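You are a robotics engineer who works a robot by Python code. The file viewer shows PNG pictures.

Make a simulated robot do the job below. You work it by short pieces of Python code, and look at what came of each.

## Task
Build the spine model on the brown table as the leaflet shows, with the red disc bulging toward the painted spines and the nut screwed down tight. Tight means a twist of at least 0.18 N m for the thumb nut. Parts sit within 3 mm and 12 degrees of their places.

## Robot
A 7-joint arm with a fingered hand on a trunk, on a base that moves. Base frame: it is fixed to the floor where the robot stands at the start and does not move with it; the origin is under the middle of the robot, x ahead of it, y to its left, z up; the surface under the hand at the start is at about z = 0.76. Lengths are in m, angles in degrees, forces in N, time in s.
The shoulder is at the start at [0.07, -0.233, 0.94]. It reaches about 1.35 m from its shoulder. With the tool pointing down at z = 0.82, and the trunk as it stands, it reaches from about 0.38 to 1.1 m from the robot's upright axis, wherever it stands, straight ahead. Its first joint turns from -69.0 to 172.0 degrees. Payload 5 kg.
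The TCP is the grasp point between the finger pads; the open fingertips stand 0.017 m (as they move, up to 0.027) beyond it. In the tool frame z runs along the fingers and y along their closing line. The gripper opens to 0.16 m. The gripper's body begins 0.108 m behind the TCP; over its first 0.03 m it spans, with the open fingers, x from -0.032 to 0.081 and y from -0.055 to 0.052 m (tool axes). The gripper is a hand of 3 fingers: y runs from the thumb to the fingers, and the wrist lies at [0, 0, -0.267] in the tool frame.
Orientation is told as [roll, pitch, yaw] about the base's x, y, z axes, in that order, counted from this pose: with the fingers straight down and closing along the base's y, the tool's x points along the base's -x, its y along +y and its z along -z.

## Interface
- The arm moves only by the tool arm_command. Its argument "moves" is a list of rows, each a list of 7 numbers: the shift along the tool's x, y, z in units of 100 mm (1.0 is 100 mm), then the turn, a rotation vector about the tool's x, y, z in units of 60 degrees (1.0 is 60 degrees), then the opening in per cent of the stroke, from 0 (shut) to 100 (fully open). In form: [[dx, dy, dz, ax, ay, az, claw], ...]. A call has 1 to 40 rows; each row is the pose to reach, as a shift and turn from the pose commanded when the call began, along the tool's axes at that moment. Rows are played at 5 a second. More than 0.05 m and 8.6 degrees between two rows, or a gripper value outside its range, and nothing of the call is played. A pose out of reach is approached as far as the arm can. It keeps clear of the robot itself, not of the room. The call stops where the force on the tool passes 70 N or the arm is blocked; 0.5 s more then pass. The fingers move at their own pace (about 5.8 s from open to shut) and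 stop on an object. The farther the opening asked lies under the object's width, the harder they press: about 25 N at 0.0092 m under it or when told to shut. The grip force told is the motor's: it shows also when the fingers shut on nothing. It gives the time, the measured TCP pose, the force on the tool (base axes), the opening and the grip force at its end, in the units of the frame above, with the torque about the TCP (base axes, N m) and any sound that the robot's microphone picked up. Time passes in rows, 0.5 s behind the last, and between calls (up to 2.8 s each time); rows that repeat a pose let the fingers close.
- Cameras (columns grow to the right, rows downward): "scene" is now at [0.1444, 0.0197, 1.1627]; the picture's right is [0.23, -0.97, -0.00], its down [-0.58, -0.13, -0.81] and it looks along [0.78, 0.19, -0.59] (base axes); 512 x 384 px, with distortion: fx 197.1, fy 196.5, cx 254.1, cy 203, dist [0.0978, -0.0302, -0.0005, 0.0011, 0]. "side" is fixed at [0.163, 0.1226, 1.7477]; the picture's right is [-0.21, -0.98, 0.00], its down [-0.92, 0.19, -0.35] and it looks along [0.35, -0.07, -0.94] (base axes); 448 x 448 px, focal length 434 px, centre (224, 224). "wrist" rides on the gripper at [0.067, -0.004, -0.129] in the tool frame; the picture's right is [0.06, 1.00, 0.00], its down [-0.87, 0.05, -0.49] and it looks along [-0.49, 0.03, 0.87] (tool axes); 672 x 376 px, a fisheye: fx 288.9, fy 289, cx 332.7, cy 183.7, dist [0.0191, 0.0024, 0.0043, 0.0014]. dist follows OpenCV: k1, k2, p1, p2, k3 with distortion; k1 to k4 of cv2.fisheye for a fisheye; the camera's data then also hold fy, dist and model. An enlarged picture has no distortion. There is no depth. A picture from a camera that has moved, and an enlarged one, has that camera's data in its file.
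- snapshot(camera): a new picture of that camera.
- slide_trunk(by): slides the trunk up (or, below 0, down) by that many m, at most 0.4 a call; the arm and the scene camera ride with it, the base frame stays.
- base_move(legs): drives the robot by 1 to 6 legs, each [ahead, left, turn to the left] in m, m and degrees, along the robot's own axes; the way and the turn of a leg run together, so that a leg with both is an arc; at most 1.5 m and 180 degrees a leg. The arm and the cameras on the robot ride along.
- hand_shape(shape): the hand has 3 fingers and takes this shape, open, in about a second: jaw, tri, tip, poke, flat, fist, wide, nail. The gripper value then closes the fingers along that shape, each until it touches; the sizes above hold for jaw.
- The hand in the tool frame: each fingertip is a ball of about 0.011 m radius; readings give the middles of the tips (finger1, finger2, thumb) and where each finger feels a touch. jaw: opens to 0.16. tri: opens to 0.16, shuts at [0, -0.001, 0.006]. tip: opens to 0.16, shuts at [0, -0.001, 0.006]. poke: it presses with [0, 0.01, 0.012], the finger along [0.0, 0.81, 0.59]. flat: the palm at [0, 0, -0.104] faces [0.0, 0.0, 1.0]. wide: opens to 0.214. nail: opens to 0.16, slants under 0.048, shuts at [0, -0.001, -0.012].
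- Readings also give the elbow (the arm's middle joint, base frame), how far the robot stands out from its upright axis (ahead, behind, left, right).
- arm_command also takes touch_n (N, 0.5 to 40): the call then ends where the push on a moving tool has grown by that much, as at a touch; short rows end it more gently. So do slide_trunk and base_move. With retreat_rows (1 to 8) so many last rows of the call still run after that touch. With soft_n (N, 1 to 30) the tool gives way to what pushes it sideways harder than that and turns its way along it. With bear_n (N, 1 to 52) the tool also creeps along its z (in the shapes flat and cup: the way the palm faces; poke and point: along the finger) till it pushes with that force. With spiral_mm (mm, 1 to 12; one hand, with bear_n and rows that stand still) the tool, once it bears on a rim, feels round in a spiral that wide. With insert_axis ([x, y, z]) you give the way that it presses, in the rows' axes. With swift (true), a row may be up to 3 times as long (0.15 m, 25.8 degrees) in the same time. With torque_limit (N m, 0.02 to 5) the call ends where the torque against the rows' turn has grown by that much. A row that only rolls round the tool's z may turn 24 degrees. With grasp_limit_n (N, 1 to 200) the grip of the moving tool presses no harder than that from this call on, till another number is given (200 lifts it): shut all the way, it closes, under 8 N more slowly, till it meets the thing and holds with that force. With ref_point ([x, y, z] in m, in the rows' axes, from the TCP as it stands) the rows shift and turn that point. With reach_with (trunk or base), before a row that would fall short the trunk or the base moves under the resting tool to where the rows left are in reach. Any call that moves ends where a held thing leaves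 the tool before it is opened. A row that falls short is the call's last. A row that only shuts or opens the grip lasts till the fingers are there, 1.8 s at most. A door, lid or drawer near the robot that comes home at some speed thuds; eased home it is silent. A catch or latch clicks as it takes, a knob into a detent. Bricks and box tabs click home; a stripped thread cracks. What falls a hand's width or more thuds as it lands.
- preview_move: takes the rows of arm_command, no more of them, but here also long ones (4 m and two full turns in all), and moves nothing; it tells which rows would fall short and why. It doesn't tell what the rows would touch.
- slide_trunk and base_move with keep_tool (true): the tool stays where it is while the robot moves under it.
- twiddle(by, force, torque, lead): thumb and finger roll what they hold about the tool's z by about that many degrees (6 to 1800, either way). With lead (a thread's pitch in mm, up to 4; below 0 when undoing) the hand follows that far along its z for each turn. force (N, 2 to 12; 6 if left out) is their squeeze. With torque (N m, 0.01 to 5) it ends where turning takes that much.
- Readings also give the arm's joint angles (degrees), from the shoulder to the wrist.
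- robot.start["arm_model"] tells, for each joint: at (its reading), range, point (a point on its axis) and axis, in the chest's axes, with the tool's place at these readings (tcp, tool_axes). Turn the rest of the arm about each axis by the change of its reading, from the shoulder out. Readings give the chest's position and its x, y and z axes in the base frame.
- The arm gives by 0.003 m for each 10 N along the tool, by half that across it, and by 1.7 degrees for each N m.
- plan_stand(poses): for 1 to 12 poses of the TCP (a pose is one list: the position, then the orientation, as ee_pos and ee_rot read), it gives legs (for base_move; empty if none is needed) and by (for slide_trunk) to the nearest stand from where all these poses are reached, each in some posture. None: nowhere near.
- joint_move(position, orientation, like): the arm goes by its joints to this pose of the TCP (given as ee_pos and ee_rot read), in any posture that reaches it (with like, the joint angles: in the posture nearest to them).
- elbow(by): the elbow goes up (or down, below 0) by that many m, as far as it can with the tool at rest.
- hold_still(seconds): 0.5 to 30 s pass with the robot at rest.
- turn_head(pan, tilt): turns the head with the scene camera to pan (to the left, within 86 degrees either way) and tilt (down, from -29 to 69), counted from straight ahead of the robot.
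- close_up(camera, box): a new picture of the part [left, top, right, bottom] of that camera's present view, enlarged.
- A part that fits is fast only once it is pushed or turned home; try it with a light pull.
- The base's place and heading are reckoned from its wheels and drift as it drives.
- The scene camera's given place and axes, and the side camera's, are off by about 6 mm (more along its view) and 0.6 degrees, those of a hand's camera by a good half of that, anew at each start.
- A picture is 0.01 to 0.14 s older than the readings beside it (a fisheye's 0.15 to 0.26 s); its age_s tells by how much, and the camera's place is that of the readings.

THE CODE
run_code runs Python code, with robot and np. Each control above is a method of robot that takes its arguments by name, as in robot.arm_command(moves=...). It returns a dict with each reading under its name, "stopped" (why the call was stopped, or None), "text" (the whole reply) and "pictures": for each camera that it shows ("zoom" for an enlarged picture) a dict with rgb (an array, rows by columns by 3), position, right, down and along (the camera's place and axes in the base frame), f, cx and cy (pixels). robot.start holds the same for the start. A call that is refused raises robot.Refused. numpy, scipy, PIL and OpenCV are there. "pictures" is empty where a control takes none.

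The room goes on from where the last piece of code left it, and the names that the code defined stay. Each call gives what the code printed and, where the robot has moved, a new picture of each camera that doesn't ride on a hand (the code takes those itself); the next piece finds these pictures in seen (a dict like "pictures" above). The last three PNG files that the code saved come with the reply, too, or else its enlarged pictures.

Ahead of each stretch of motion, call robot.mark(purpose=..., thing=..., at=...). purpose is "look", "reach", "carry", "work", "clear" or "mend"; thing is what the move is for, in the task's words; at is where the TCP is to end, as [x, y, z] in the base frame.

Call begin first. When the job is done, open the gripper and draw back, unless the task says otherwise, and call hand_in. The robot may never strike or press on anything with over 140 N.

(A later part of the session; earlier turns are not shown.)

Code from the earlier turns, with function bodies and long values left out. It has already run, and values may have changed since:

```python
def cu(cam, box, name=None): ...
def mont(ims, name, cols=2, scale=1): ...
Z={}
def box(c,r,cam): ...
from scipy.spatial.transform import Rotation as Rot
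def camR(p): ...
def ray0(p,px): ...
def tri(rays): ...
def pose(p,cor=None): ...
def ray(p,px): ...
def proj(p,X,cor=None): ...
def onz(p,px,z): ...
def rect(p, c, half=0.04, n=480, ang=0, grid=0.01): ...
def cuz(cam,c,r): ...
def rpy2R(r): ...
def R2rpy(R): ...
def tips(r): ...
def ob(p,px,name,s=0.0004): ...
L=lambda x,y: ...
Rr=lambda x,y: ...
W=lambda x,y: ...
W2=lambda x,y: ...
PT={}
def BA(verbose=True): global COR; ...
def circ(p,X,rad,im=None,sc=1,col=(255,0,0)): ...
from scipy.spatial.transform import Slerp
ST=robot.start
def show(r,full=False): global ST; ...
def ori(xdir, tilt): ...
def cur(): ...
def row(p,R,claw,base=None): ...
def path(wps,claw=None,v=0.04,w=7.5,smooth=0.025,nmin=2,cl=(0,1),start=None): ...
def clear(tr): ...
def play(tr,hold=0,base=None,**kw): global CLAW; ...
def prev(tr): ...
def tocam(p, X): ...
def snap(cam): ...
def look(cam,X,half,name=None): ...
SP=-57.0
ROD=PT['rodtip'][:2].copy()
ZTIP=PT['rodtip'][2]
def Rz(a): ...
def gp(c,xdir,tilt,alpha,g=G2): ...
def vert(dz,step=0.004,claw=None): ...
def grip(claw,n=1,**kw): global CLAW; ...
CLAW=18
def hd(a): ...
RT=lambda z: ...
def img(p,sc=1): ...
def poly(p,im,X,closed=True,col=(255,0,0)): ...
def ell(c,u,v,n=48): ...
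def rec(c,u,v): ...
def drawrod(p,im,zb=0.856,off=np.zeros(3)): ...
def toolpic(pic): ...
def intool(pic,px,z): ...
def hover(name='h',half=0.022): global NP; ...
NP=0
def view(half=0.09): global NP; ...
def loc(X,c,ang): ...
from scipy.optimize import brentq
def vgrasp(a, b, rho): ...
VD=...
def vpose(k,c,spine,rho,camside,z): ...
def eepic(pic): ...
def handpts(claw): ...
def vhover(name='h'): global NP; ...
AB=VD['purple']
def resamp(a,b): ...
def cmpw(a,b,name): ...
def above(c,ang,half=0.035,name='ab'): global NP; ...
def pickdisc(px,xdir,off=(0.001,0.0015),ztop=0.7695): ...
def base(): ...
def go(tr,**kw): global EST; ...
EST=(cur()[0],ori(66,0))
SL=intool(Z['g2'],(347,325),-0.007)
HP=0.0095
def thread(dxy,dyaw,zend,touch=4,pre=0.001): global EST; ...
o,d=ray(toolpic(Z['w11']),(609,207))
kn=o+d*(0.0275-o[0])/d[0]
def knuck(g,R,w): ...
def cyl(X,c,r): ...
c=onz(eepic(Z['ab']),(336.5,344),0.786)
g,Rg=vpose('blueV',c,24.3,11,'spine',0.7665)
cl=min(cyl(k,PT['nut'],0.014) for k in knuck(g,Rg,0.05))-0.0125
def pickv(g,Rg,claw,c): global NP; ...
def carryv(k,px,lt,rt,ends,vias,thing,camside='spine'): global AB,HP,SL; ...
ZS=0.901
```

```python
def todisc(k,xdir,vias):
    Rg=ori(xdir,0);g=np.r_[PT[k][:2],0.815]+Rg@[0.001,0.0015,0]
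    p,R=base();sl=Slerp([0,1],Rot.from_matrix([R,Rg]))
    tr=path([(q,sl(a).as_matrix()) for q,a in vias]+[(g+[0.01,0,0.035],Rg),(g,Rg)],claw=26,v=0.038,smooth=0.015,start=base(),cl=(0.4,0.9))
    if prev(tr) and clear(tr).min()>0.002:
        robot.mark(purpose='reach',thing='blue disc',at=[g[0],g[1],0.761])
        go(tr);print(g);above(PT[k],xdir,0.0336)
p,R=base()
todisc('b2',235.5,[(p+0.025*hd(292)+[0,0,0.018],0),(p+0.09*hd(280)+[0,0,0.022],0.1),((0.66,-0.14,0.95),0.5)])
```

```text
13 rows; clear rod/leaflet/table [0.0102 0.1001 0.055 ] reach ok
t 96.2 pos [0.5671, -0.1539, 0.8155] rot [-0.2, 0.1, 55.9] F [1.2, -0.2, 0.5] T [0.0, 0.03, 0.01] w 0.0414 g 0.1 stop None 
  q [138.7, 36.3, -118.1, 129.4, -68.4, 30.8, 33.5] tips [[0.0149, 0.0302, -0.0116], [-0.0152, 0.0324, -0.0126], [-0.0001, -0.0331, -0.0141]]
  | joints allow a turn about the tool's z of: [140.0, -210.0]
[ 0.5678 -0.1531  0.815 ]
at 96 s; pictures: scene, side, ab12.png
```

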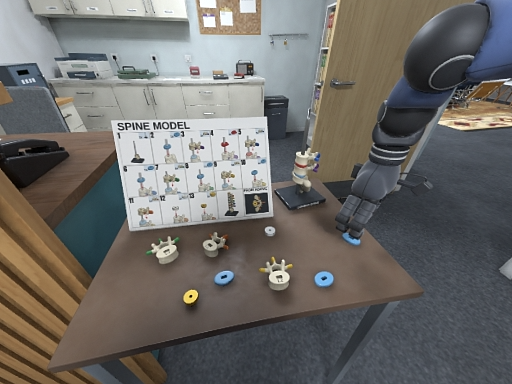

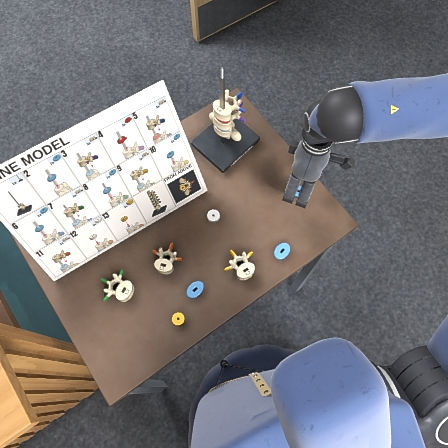

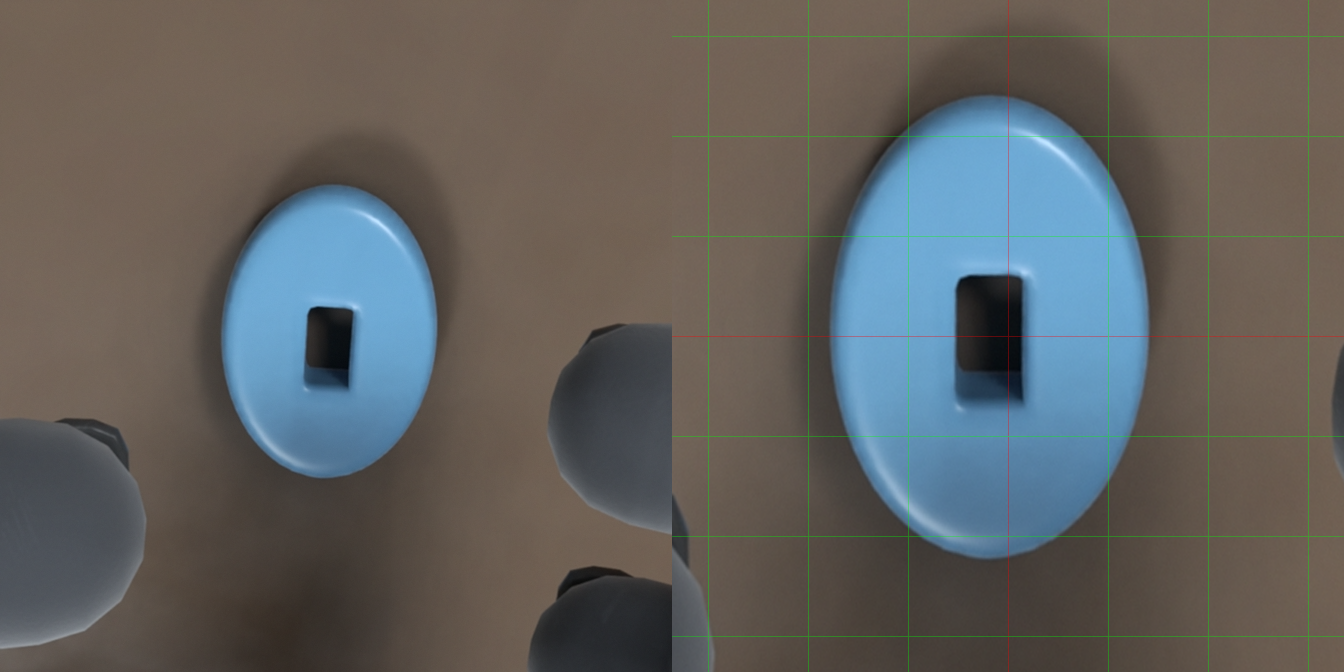

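```python
def pickdisc(px,xdir,thing='blue disc',off=(0.001,0.0015),ztop=0.7695,wr=(0.017,0.032),lim=5):
    global NP
    c=onz(eepic(Z['ab']),px,ztop);R=ori(xdir,0);g=c+R@[off[0],off[1],0];print('target',g)
    go(path([([g[0],g[1],0.785],R),([g[0],g[1],0.763],R)],v=0.015,smooth=0.004,start=base()))
    show(robot.arm_command(moves=[[0,0,0,0,0,0,CLAW]]*3,bear_n=3))
    grip(0,3,grasp_limit_n=lim,bear_n=3)
    ims=[img(look('wrist',c,0.04,'g1'))]
    if wr[0]<ST['width']<wr[1]:
        robot.mark(purpose='carry',thing=thing,at=[ROD[0],ROD[1],max(0.957,ZS+0.003)])
        p,R=base();go([(p+[0,0,0.008*i],R,CLAW) for i in range(1,5)])
        p,R=cur();ims.append(img(look('wrist',p+[0,0,0.007],0.04,'g2')))
    NP+=1;mont(ims,f'g{NP}.png')
ZS=0.927
pickdisc((329,348),235.5)
```

```text
target [ 0.5697 -0.1534  0.7695]
t 98.0 pos [0.5708, -0.1529, 0.7631] rot [-0.1, 0.3, 55.4] F [0.5, -0.4, -0.2] T [-0.02, 0.01, 0.0] w 0.041 g 0.0 stop None 
  q [134.5, 36.0, -120.0, 130.5, -66.3, 25.4, 34.9] tips [[0.0146, 0.0311, -0.0119], [-0.0143, 0.0323, -0.0104], [0.0006, -0.0326, -0.0127]]
  | joints allow a turn about the tool's z of: [130.0, -210.0]
t 98.9 pos [0.5711, -0.1524, 0.7601] rot [-0.1, 0.3, 55.4] F [-0.4, 1.1, 0.9] T [0.03, 0.0, 0.04] w 0.041 g 0.1 stop None 
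  q [134.2, 36.0, -120.1, 130.5, -66.3, 25.1, 34.9] tips [[0.0146, 0.0311, -0.0119], [-0.0143, 0.0323, -0.0104], [0.0006, -0.0326, -0.0127]]
  | mean force: [0.12, 0.41, 0.14]
  | joints allow a turn about the tool's z of: [130.0, -210.0]
t 101.1 pos [0.5703, -0.154, 0.7585] rot [-0.1, 0.3, 55.4] F [-1.0, -0.7, 3.5] T [0.01, 0.01, 0.02] w 0.0238 g 4.9 stop None 
  q [134.1, 36.0, -120.1, 130.5, -66.3, 24.9, 34.9] tips [[0.0149, 0.0212, -0.0113], [-0.0155, 0.0206, -0.0133], [-0.0007, -0.0248, -0.0145]]
  | mean force: [-0.84, -0.51, 3.35]
  | touch: [[0.012, 0.013, -0.0088], [-0.011, 0.0136, -0.0078], [-0.0019, -0.0164, -0.0101]]
  | joints allow a turn about the tool's z of: [130.0, -210.0]
t 102.4 pos [0.5692, -0.1526, 0.7906] rot [-0.1, 0.2, 55.4] F [-0.4, -1.0, -0.3] T [0.02, 0.01, -0.01] w 0.0226 g 4.7 stop None 
  q [136.2, 36.3, -118.5, 129.8, -67.9, 28.3, 34.2] tips [[0.0146, 0.0201, -0.0132], [-0.0155, 0.0206, -0.0133], [-0.0007, -0.0248, -0.0145]]
  | touch: [[0.0105, 0.0128, -0.0027], [-0.0099, 0.0138, -0.0028], [-0.0011, -0.0187, -0.0042]]
  | joints allow a turn about the tool's z of: [140.0, -210.0]
at 102 s; pictures: scene, side, g13.png
```

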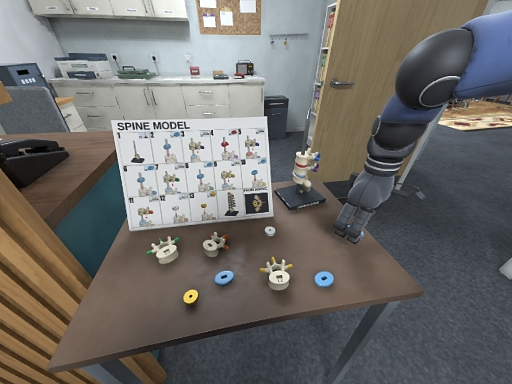

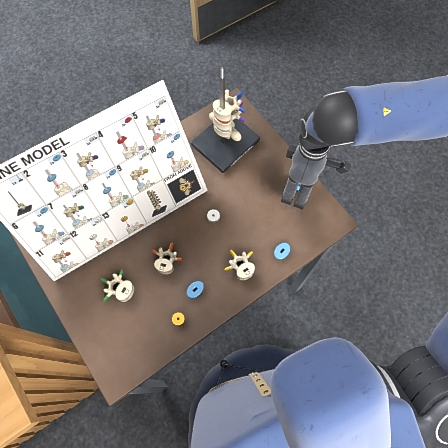

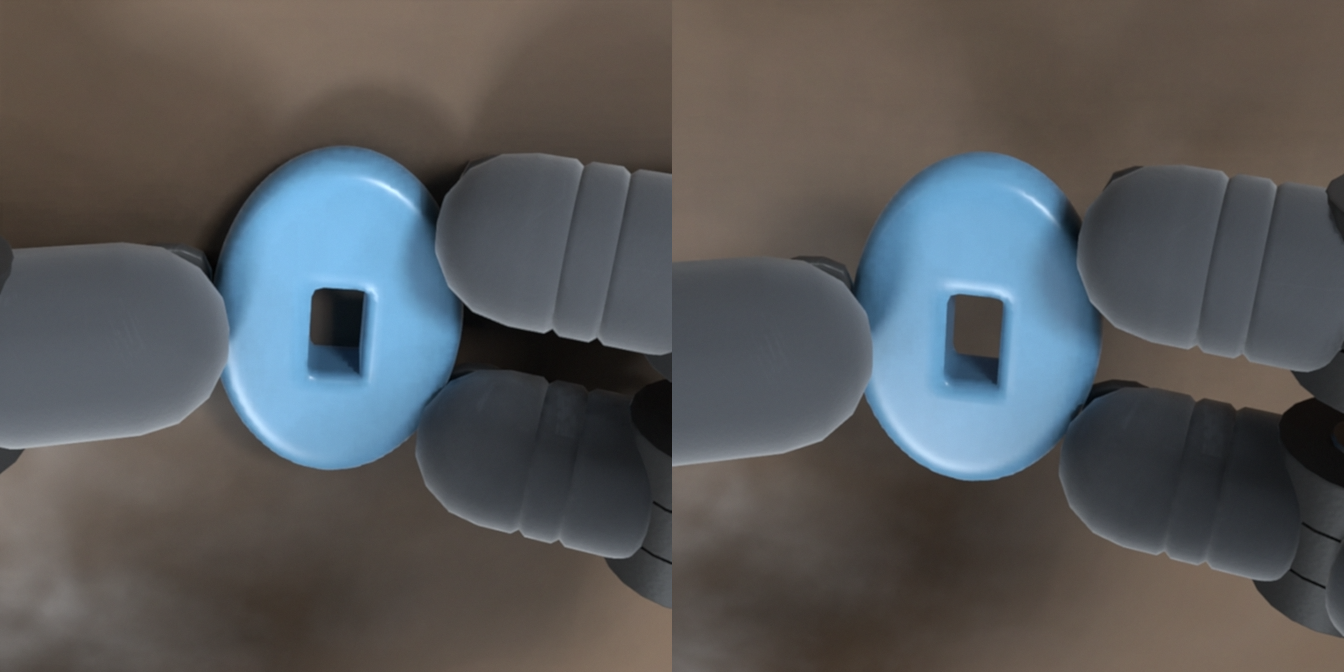

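```python
def carryd(px,a,b,xd,vias,zt=-0.0075,gap=0.004):
    global SL,HP
    SL=intool(Z['g2'],px,zt)
    u=intool(Z['g2'],a,zt)-intool(Z['g2'],b,zt);ya=-np.degrees(np.arctan2(u[1],u[0]));print(SL,ya)
    Rv=ori(xd-ya,0);HP=0.0095
    tgt=RT(ZTIP+HP+gap)-Rv@SL
    p,R=base();sl=Slerp([0,1],Rot.from_matrix([R,Rv]))
    tr=path([(q,sl(a).as_matrix()) for q,a in vias]+[(tgt+[0,0,0.02],Rv),(tgt,Rv)],v=0.034,smooth=0.018,start=base())
    if prev(tr) and clear(tr).min()>0.004:
        go(tr);print(tgt);hover()
carryd((303,341),(305,295),(300,387),213,[((0.66,-0.07,1.08),0.8)])
```

```text
[-0.0012 -0.0016 -0.0075] 0.28483116250622054
15 rows; clear rod/leaflet/table [0.0088 0.0856 0.0405] reach ok
t 105.8 pos [0.7376, 0.0023, 1.0622] rot [0.1, 0.1, 32.9] F [0.0, -0.7, -0.6] T [-0.05, 0.0, 0.03] w 0.0216 g 4.9 stop None 
  q [149.7, 7.6, -128.7, 85.3, -71.5, 60.5, 33.8] tips [[0.0146, 0.0201, -0.0132], [-0.0141, 0.02, -0.0117], [0.0, -0.025, -0.0125]]
  | touch: [[0.0087, 0.0131, -0.0028], [-0.0098, 0.0132, -0.0029], [-0.0007, -0.0176, -0.0031]]
  | joints allow a turn about the tool's z of: [140.0, -220.0]
[0.7374 0.0023 1.0614]
at 106 s; pictures: scene, side, h14.png, hd14.png
```

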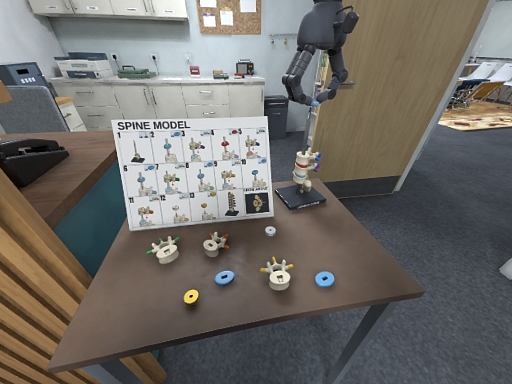

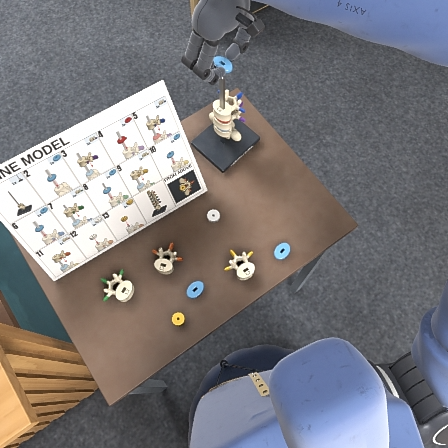

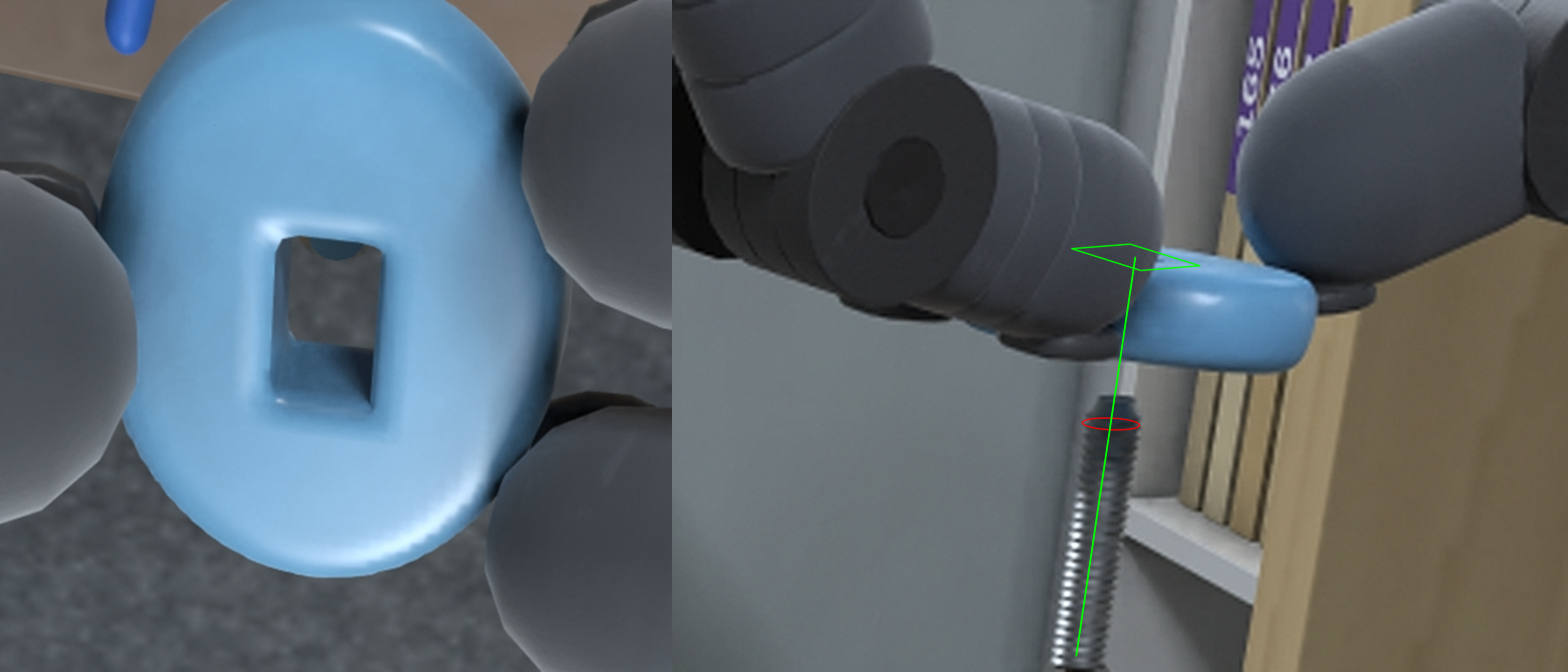

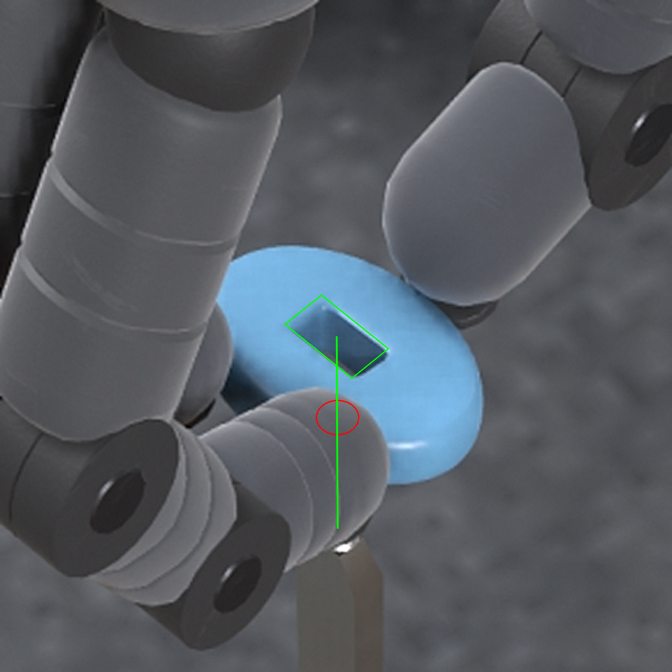

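```python
s=intool(Z['hw'],(331,326),-0.0075);t_=intool(Z['hw'],(338,235),0.006);d=cur()[1]@((t_-s)*[1,1,0]);print(s,t_,d)
assert np.linalg.norm(d)<0.002
thread(d,0,0.956,touch=6)
if abs(ST['ee_pos'][2]-0.956)<0.004:
    robot.mark(purpose='clear',thing='blue disc',at=list(cur()[0]+0.07*hd(213)))
    grip(27,1)
    a=look('scene',RT(0.92),0.06,'ss');b=look('side',PT['green'],0.07)
    mont([img(a,1.5),rect(b,PT['green'],0.06,576,51)],'c9.png',cols=2)
else: view(0.11)
```

```text
[-0.0014 -0.0017 -0.0075] [-0.0015 -0.0014  0.006 ] [-0.      0.0003  0.    ]
t 110.7 pos [0.739, 0.0037, 0.956] rot [0.2, 0.0, 32.8] F [-1.0, 1.8, 1.3] T [-0.01, -0.02, 0.03] w 0.0214 g 4.9 stop None 
  q [142.6, 12.1, -124.3, 93.9, -66.7, 49.4, 43.4] tips [[0.0146, 0.0201, -0.0132], [-0.0141, 0.02, -0.0117], [0.0, -0.025, -0.0125]]
  | touch: [[0.0091, 0.0132, -0.0018], [-0.0089, 0.0134, -0.0021], [-0.0008, -0.0179, -0.003]]
  | joints allow a turn about the tool's z of: [130.0, -230.0]
t 111.8 pos [0.7393, 0.0033, 0.9558] rot [0.2, 0.0, 32.8] F [0.3, -0.3, 0.2] T [-0.04, 0.0, 0.0] w 0.0459 g 0.0 stop None 
  q [142.6, 12.1, -124.3, 93.9, -66.6, 49.4, 43.4] tips [[0.0149, 0.0319, -0.0122], [-0.0151, 0.0321, -0.0106], [-0.0004, -0.0343, -0.0135]]
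  | mean force: [-0.4, 0.56, -0.11]
  | joints allow a turn about the tool's z of: [130.0, -230.0]
at 112 s; pictures: scene, side, c9.png
```

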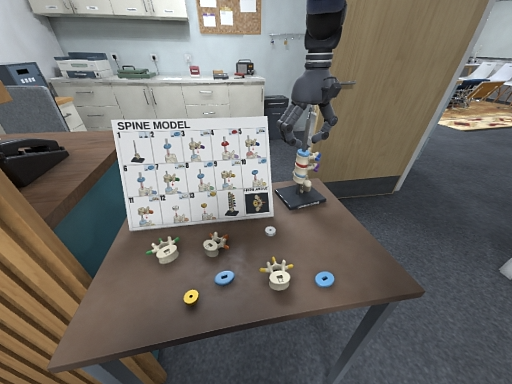

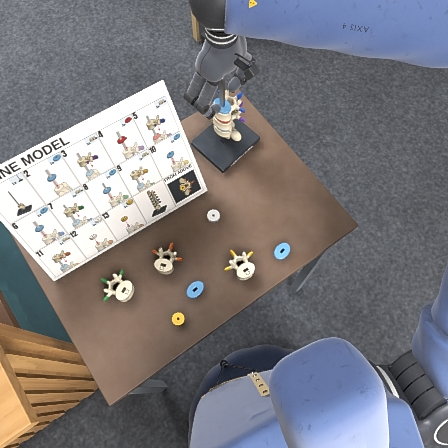

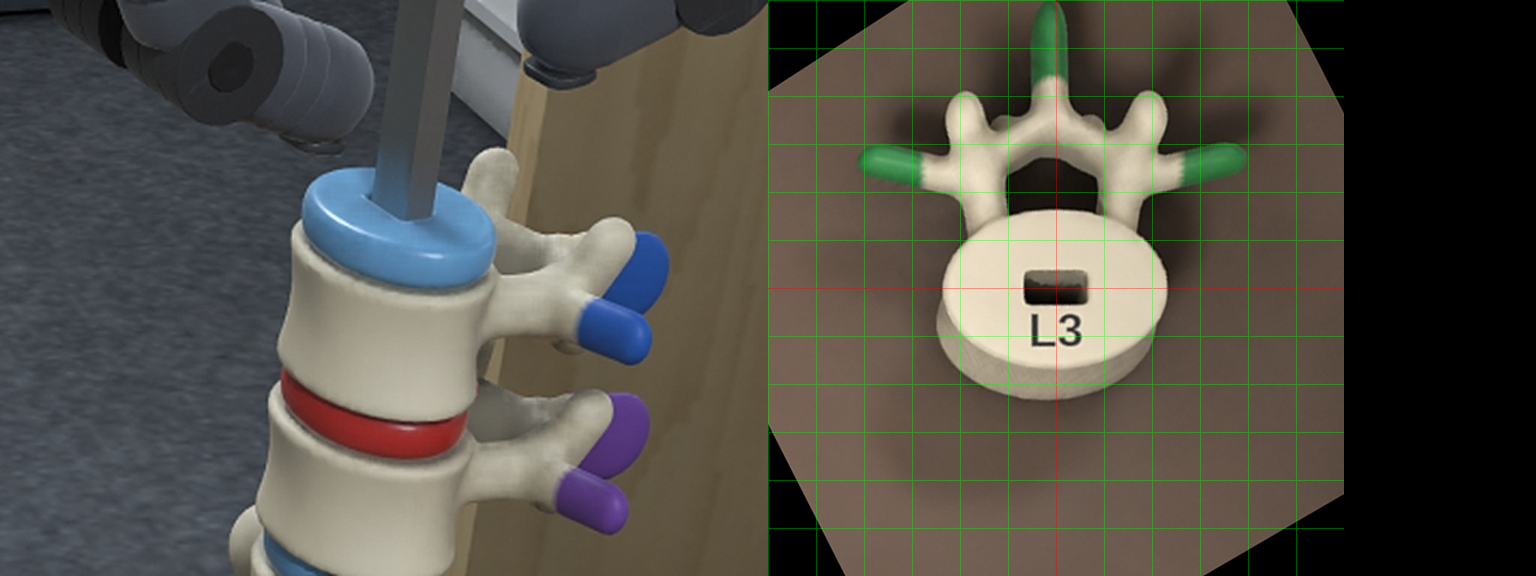

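```python
def tov(k,spine,rho,camside,vias,claw,thing):
    g,Rg=vpose(k,PT[k],spine,rho,camside,0.825)
    p,R=base();sl=Slerp([0,1],Rot.from_matrix([R,Rg]))
    tr=path([(q,sl(a).as_matrix()) for q,a in vias]+[(g+[0.005,-0.01,0.035],Rg),(g,Rg)],claw=claw,v=0.04,smooth=0.016,start=base(),cl=(0.3,0.8))
    if prev(tr) and clear(tr).min()>0.003:
        robot.mark(purpose='reach',thing=thing,at=[g[0],g[1],0.766])
        go(tr);print(g);above(PT[k],spine,0.048)
p,R=base()
tov('green',51,12,'front',[(p+0.04*hd(213)+[0,0,0.014],0),(p+0.12*hd(200)+[0,0,0.016],0),((0.48,0.12,0.92),0.6)],30,'green vertebra')
```

```text
17 rows; clear rod/leaflet/table [0.0068 0.0457 0.065 ] reach ok
t 116.3 pos [0.4111, 0.2992, 0.8249] rot [0.0, -0.1, 62.6] F [-1.1, 0.0, 0.2] T [-0.03, 0.04, 0.0] w 0.0483 g 0.1 stop None 
  q [139.3, -8.2, -99.6, 112.9, -52.0, 37.2, 67.3] tips [[0.0147, 0.033, -0.0122], [-0.0146, 0.0338, -0.0121], [0.0005, -0.0361, -0.0139]]
  | joints allow a turn about the tool's z of: [110.0, -200.0]
[0.4102 0.2983 0.825 ]
at 116 s; pictures: scene, side, ab15.png
```

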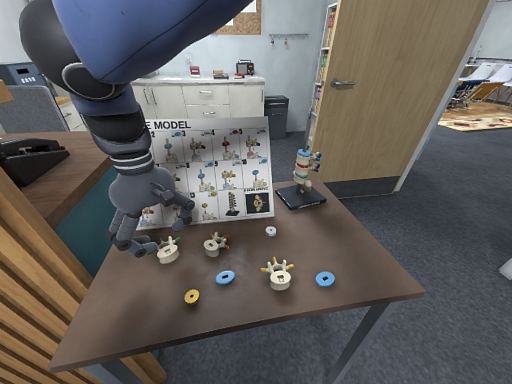

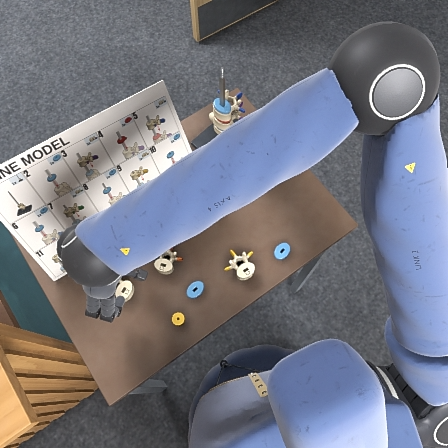

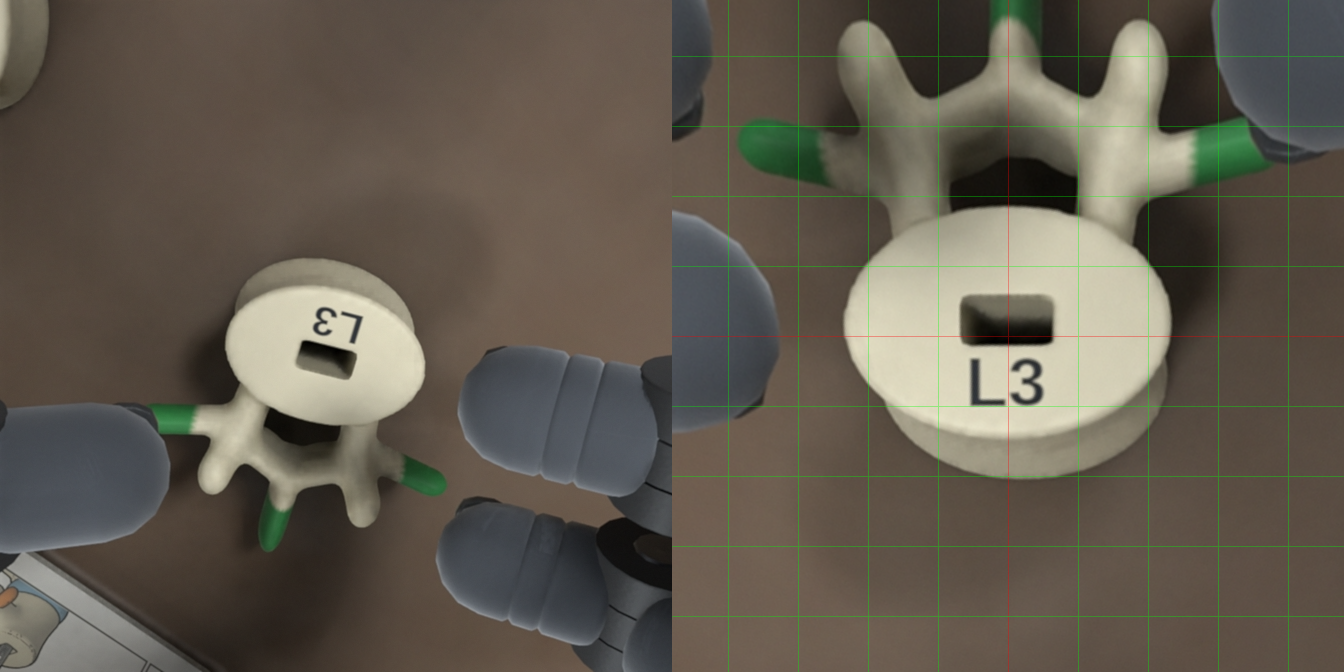

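```python
c=onz(eepic(Z['ab']),(326,360),0.786)+0.0015*hd(231);print(c,PT['green'])
g,Rg=vpose('green',c,51,12,'front',0.766)
pickv(g,Rg,30,c)
```

```text
[0.4076 0.2988 0.786 ] [0.4071 0.2976 0.7871]
t 117.9 pos [0.4119, 0.2976, 0.7663] rot [0.0, 0.0, 63.1] F [0.2, -0.7, -1.1] T [-0.02, 0.02, 0.01] w 0.0483 g 0.1 stop None 
  q [135.7, -10.5, -102.3, 114.5, -50.5, 31.6, 68.3] tips [[0.0147, 0.033, -0.0122], [-0.0146, 0.0338, -0.0121], [0.0005, -0.0361, -0.0139]]
  | joints allow a turn about the tool's z of: [110.0, -100.0]
[0.4107 0.2996 0.766 ]
t 119.1 pos [0.4119, 0.2978, 0.7664] rot [0.0, 0.0, 63.1] F [0.2, 0.0, 0.1] T [0.0, 0.03, 0.04] w 0.0358 g 9.9 stop None 
  q [135.7, -10.5, -102.3, 114.5, -50.5, 31.6, 68.3] tips [[0.0144, 0.0278, -0.0113], [-0.0146, 0.0279, -0.0115], [0.0008, -0.0301, -0.0132]]
  | mean force: [-0.1, 0.11, 0.08]
  | touch: [[0.0095, 0.0208, -0.0079], [-0.0086, 0.0216, -0.0079], [0.0014, -0.0212, -0.0117]]
  | joints allow a turn about the tool's z of: [110.0, -100.0]
at 119 s; pictures: scene, side, g16.png
```

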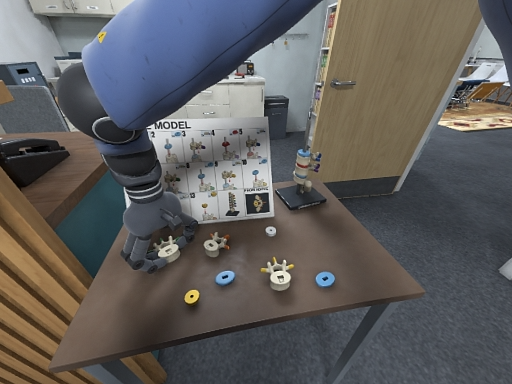

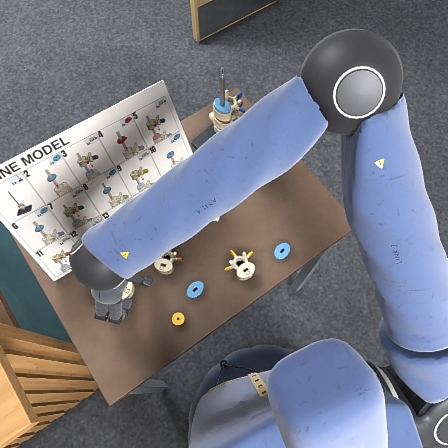

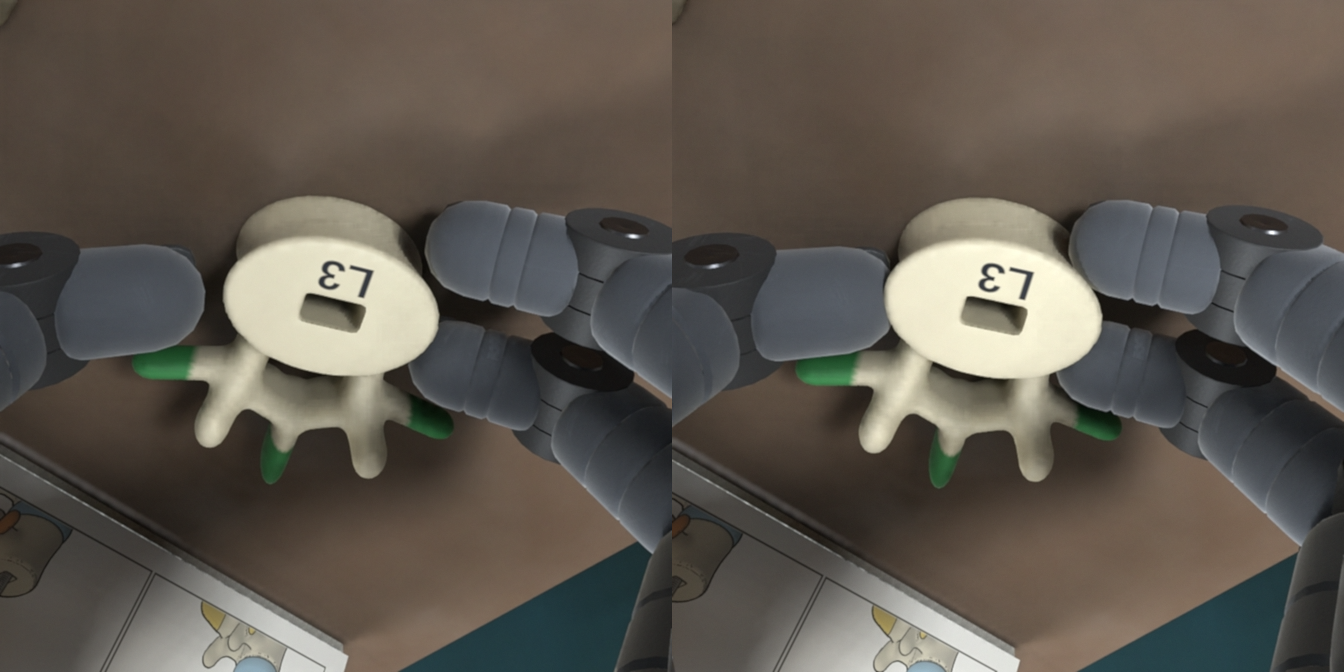

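```python
ZS=0.936
carryv('green',(322.5,315.5),(125,370),(448,431),((214,295),(429,333)),[((0.48,0.14,0.99),0.45),((0.62,0.03,1.085),0.9)],'green vertebra','front')
```

```text
[ 0.0017  0.0018 -0.021 ] -0.02143439944167399 -10.223100021975691
21 rows; clear rod/leaflet/table [0.0158 0.0712 0.0183] reach ok
t 123.9 pos [0.7385, -0.0013, 1.0682] rot [-0.1, -0.2, -46.7] F [0.1, 0.1, -1.3] T [-0.02, 0.0, 0.0] w 0.0353 g 9.6 stop None 
  q [150.2, 7.1, -129.4, 84.6, -71.9, 61.1, 112.2] tips [[0.015, 0.0282, -0.0112], [-0.0146, 0.0279, -0.0115], [0.0008, -0.0301, -0.0132]]
  | touch: [[0.009, 0.0216, -0.0073], [-0.0084, 0.0219, -0.0071], [0.0009, -0.0209, -0.013]]
  | joints allow a turn about the tool's z of: [60.0, -300.0]
[ 0.7391 -0.0009  1.0679]
at 124 s; pictures: scene, side, hw17.png, hs17.png
```

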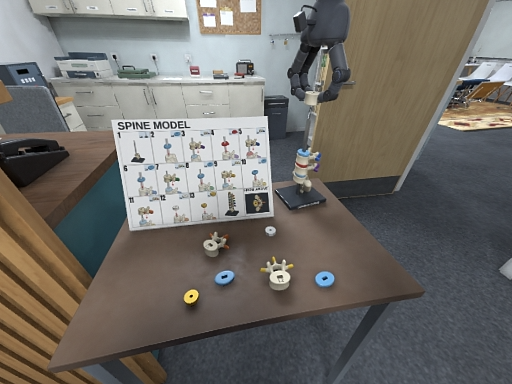

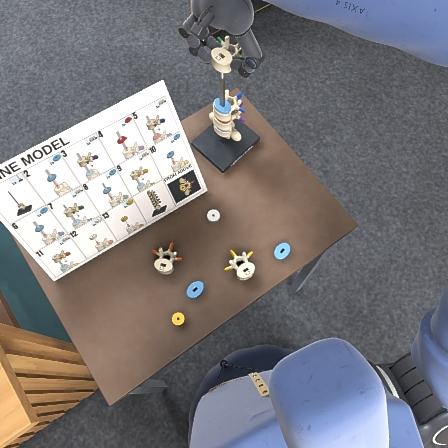

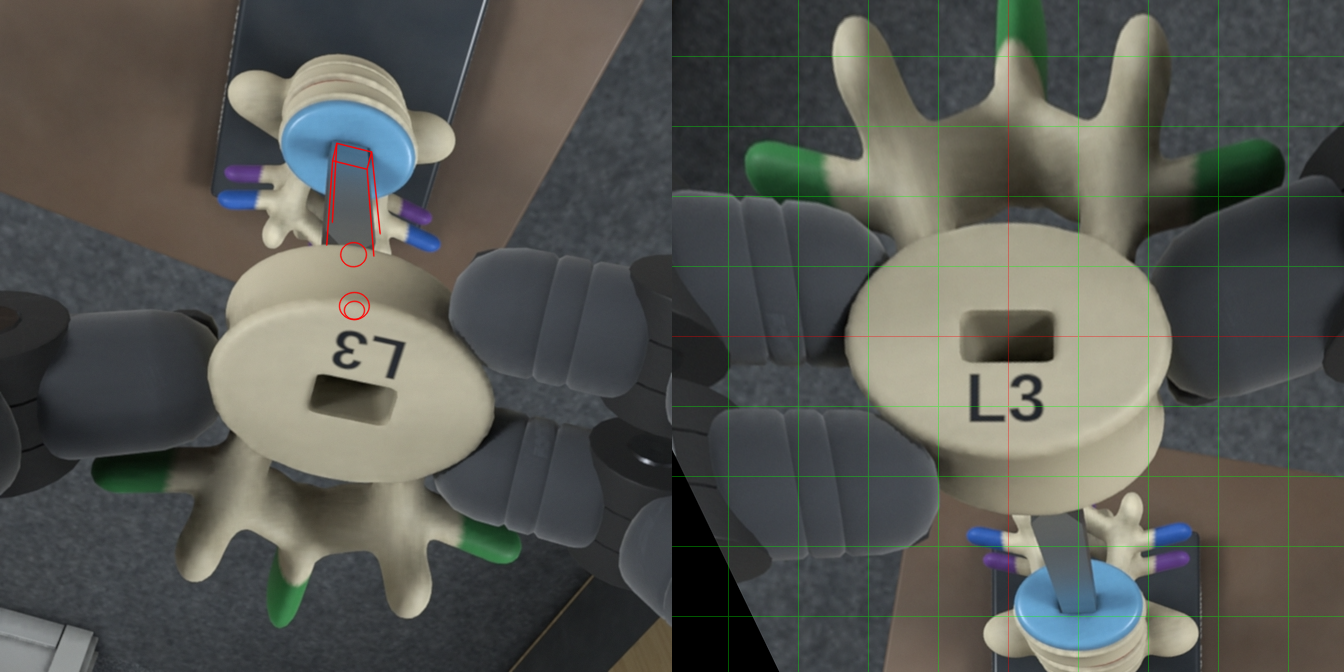

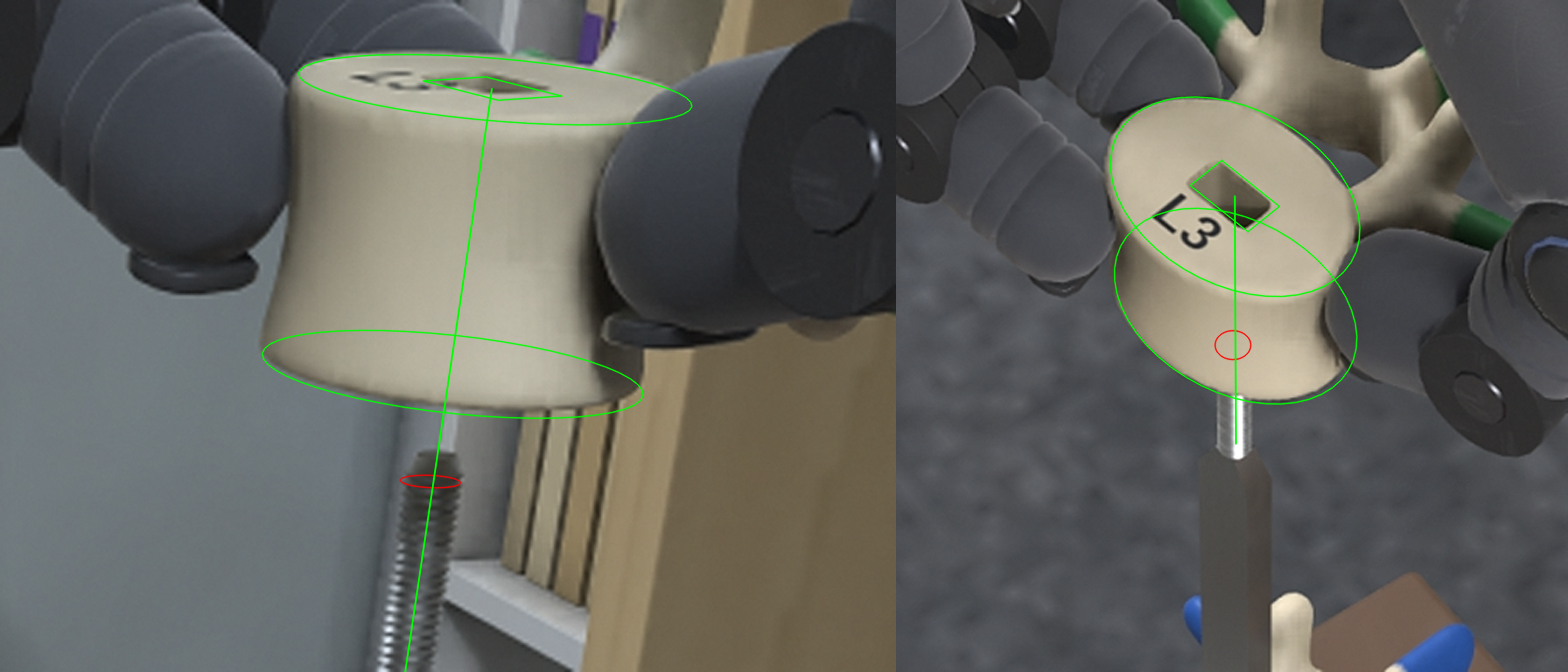

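```python
thread(np.zeros(3),0,0.956,touch=6)
if abs(ST['ee_pos'][2]-0.956)<0.004:
    robot.mark(purpose='clear',thing='green vertebra',at=list(cur()[0]+[0,0,0.11]))
    grip(32,1)
    a=look('scene',RT(0.94),0.06);b=look('side',PT['b3'],0.04)
    mont([img(a,1.5),rect(b,PT['b3'],0.036,576,40)],'c10.png',cols=2)
else: view(0.11)
```

```text
t 129.7 pos [0.7387, -0.0007, 0.9559] rot [-0.1, -0.2, -46.6] F [0.4, -0.9, -0.4] T [-0.03, -0.02, -0.01] w 0.0354 g 10.0 stop None 
  q [142.9, 12.1, -124.7, 94.2, -66.3, 49.3, 123.1] tips [[0.015, 0.0282, -0.0112], [-0.0146, 0.0279, -0.0115], [0.0008, -0.0301, -0.0132]]
  | touch: [[0.0098, 0.021, -0.006], [-0.0092, 0.0222, -0.0069], [0.0, -0.0209, -0.0134]]
  | joints allow a turn about the tool's z of: [50.0, -310.0]
t 130.7 pos [0.7385, -0.0008, 0.956] rot [-0.1, -0.2, -46.6] F [-0.8, 0.7, -1.0] T [0.01, 0.01, 0.04] w 0.0504 g 0.0 stop None 
  q [142.9, 12.1, -124.7, 94.3, -66.3, 49.3, 123.1] tips [[0.0155, 0.0361, -0.0083], [-0.0148, 0.0369, -0.0086], [-0.0001, -0.0368, -0.0111]]
  | mean force: [0.26, 0.0, -0.22]
  | joints allow a turn about the tool's z of: [50.0, -310.0]
at 131 s; pictures: scene, side, c10.png
```

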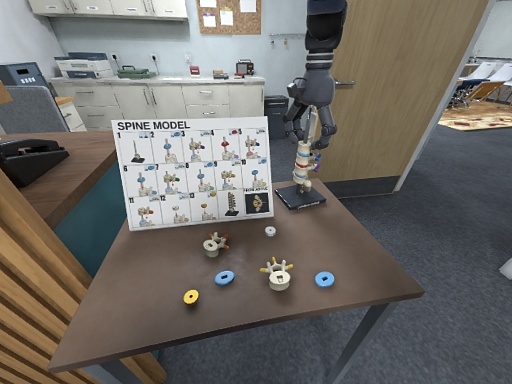

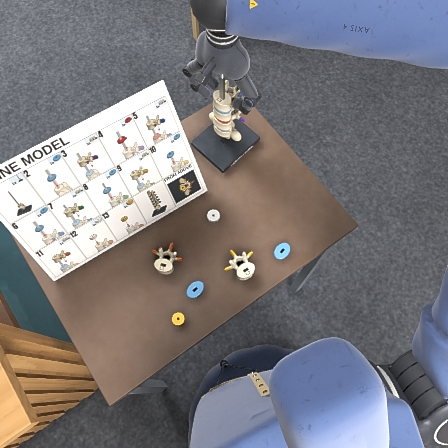

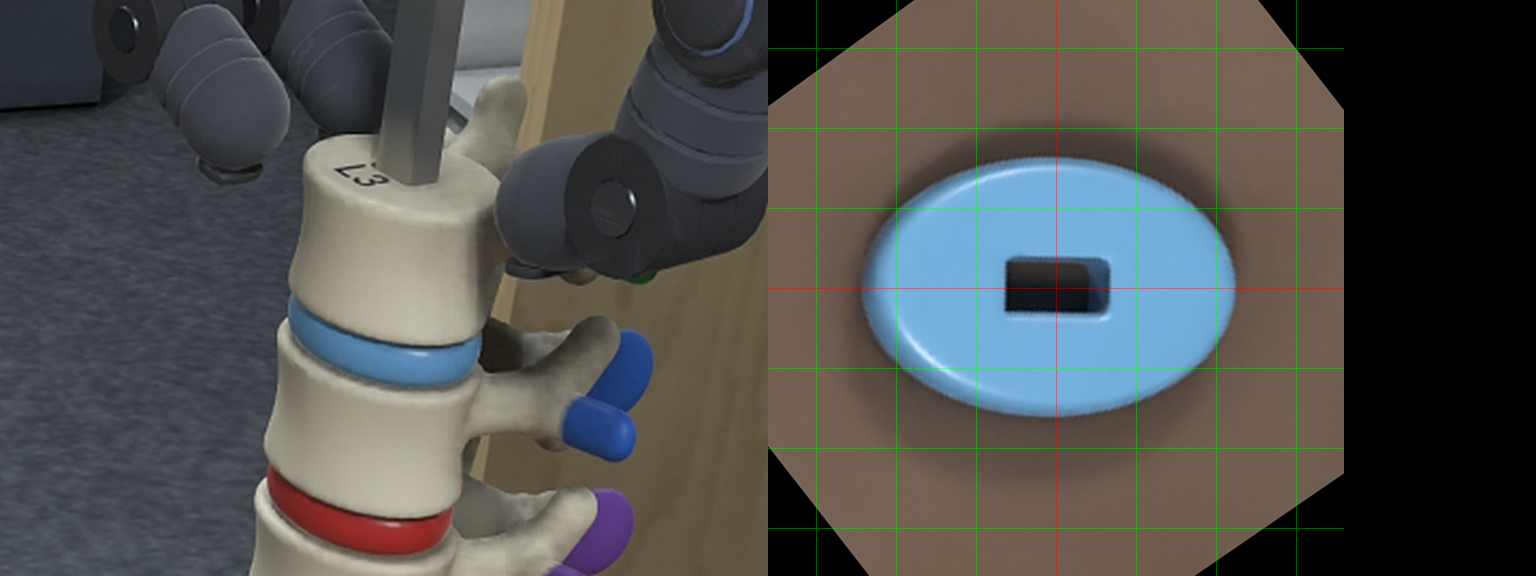

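```python
p,R=base()
g=np.r_[PT['b3'][:2],0.815]
print(robot.preview_move(moves=[row(a,b,30) for a,b in [(p+[0,0,0.12],R),((0.65,-0.03,1.07),R),(g,ori(130,0)),(g-[0,0,0.057],ori(130,0))]])['text'])
todisc('b3',130,[(p+[0,0,0.06],0),(p+[-0.003,0,0.125],0),((0.65,-0.02,1.08),0.1)]) if 'every' in robot.preview_move(moves=[row(a,b,30) for a,b in [(p+[0,0,0.12],R),((0.65,-0.03,1.07),R),(g,ori(130,0)),(g-[0,0,0.057],ori(130,0))]])['text'] else None
```

```text
would fall short: row 4 (row 4: joint 4 at its end (1 is at the shoulder); short by 0.037 m and 0.0 degrees; the last pose is in reach with the trunk moved by -0.05 m; with reach_with the robot looks for a place from which the rows are in reach)
fingertips at the last pose, as now bent (base frame): [[0.444, -0.04, 0.766], [0.464, -0.063, 0.766], [0.398, -0.098, 0.768]]
at 131 s; pictures: scene, side
```

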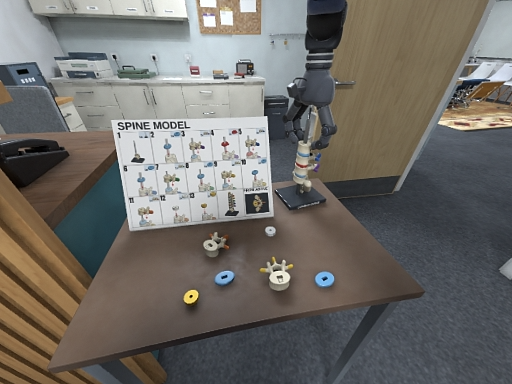

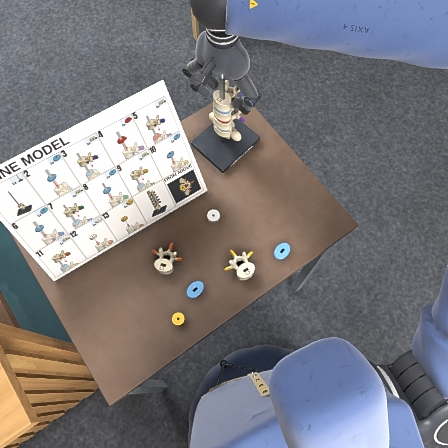

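```python
Rg=ori(130,0);g=np.r_[PT['b3'][:2],0.815+0.09]+Rg@[0.001,0.0015,0]
p,R=base()
tr=path([(p+[0,0,0.06],R),(p+[-0.003,0,0.128],R),((0.64,-0.02,1.08),R),(g,Rg)],claw=26,v=0.04,smooth=0.014,start=base(),cl=(0.5,0.9))
if prev(tr) and clear(tr).min()>0.003:
    robot.mark(purpose='reach',thing='blue disc',at=[g[0],g[1],0.761])
    go(tr);print(g)
    if not ST['stopped']:
        show(robot.slide_trunk(by=-0.09));EST=(EST[0]-[0,0,0.09],EST[1])
        above(PT['b3'],130,0.0336)
        print(robot.preview_move(moves=[[0,0,0.6,0,0,0,26]])['text'])
```

```text
15 rows; clear rod/leaflet/table [0.0143 0.0509 0.145 ] reach ok
t 134.4 pos [0.4275, -0.0724, 0.9059] rot [0.2, 0.0, -50.3] F [0.2, -0.4, 0.4] T [0.0, -0.01, 0.02] w 0.0419 g 0.1 stop None 
  q [150.0, 31.8, -106.9, 138.2, -60.3, 44.9, 161.0] tips [[0.0148, 0.0321, -0.0115], [-0.0148, 0.0306, -0.0125], [-0.0003, -0.0333, -0.0135]]
  | joints allow a turn about the tool's z of: [10.0, -330.0]
[ 0.4268 -0.0744  0.905 ]
t 136.0 pos [0.4267, -0.0718, 0.8154] rot [0.0, 0.0, -50.2] F [0.3, 0.4, 0.1] T [-0.01, 0.0, -0.01] w 0.0419 g 0.1 stop None 
  q [150.1, 31.8, -107.0, 138.1, -60.2, 45.0, 160.8] tips [[0.0148, 0.0321, -0.0115], [-0.0148, 0.0306, -0.0125], [-0.0003, -0.0333, -0.0135]]
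every row is in reach
fingertips at the last pose, as now bent (base frame): [[0.442, -0.041, 0.767], [0.461, -0.064, 0.767], [0.402, -0.094, 0.768]]
at 136 s; pictures: scene, side, ab18.png
```

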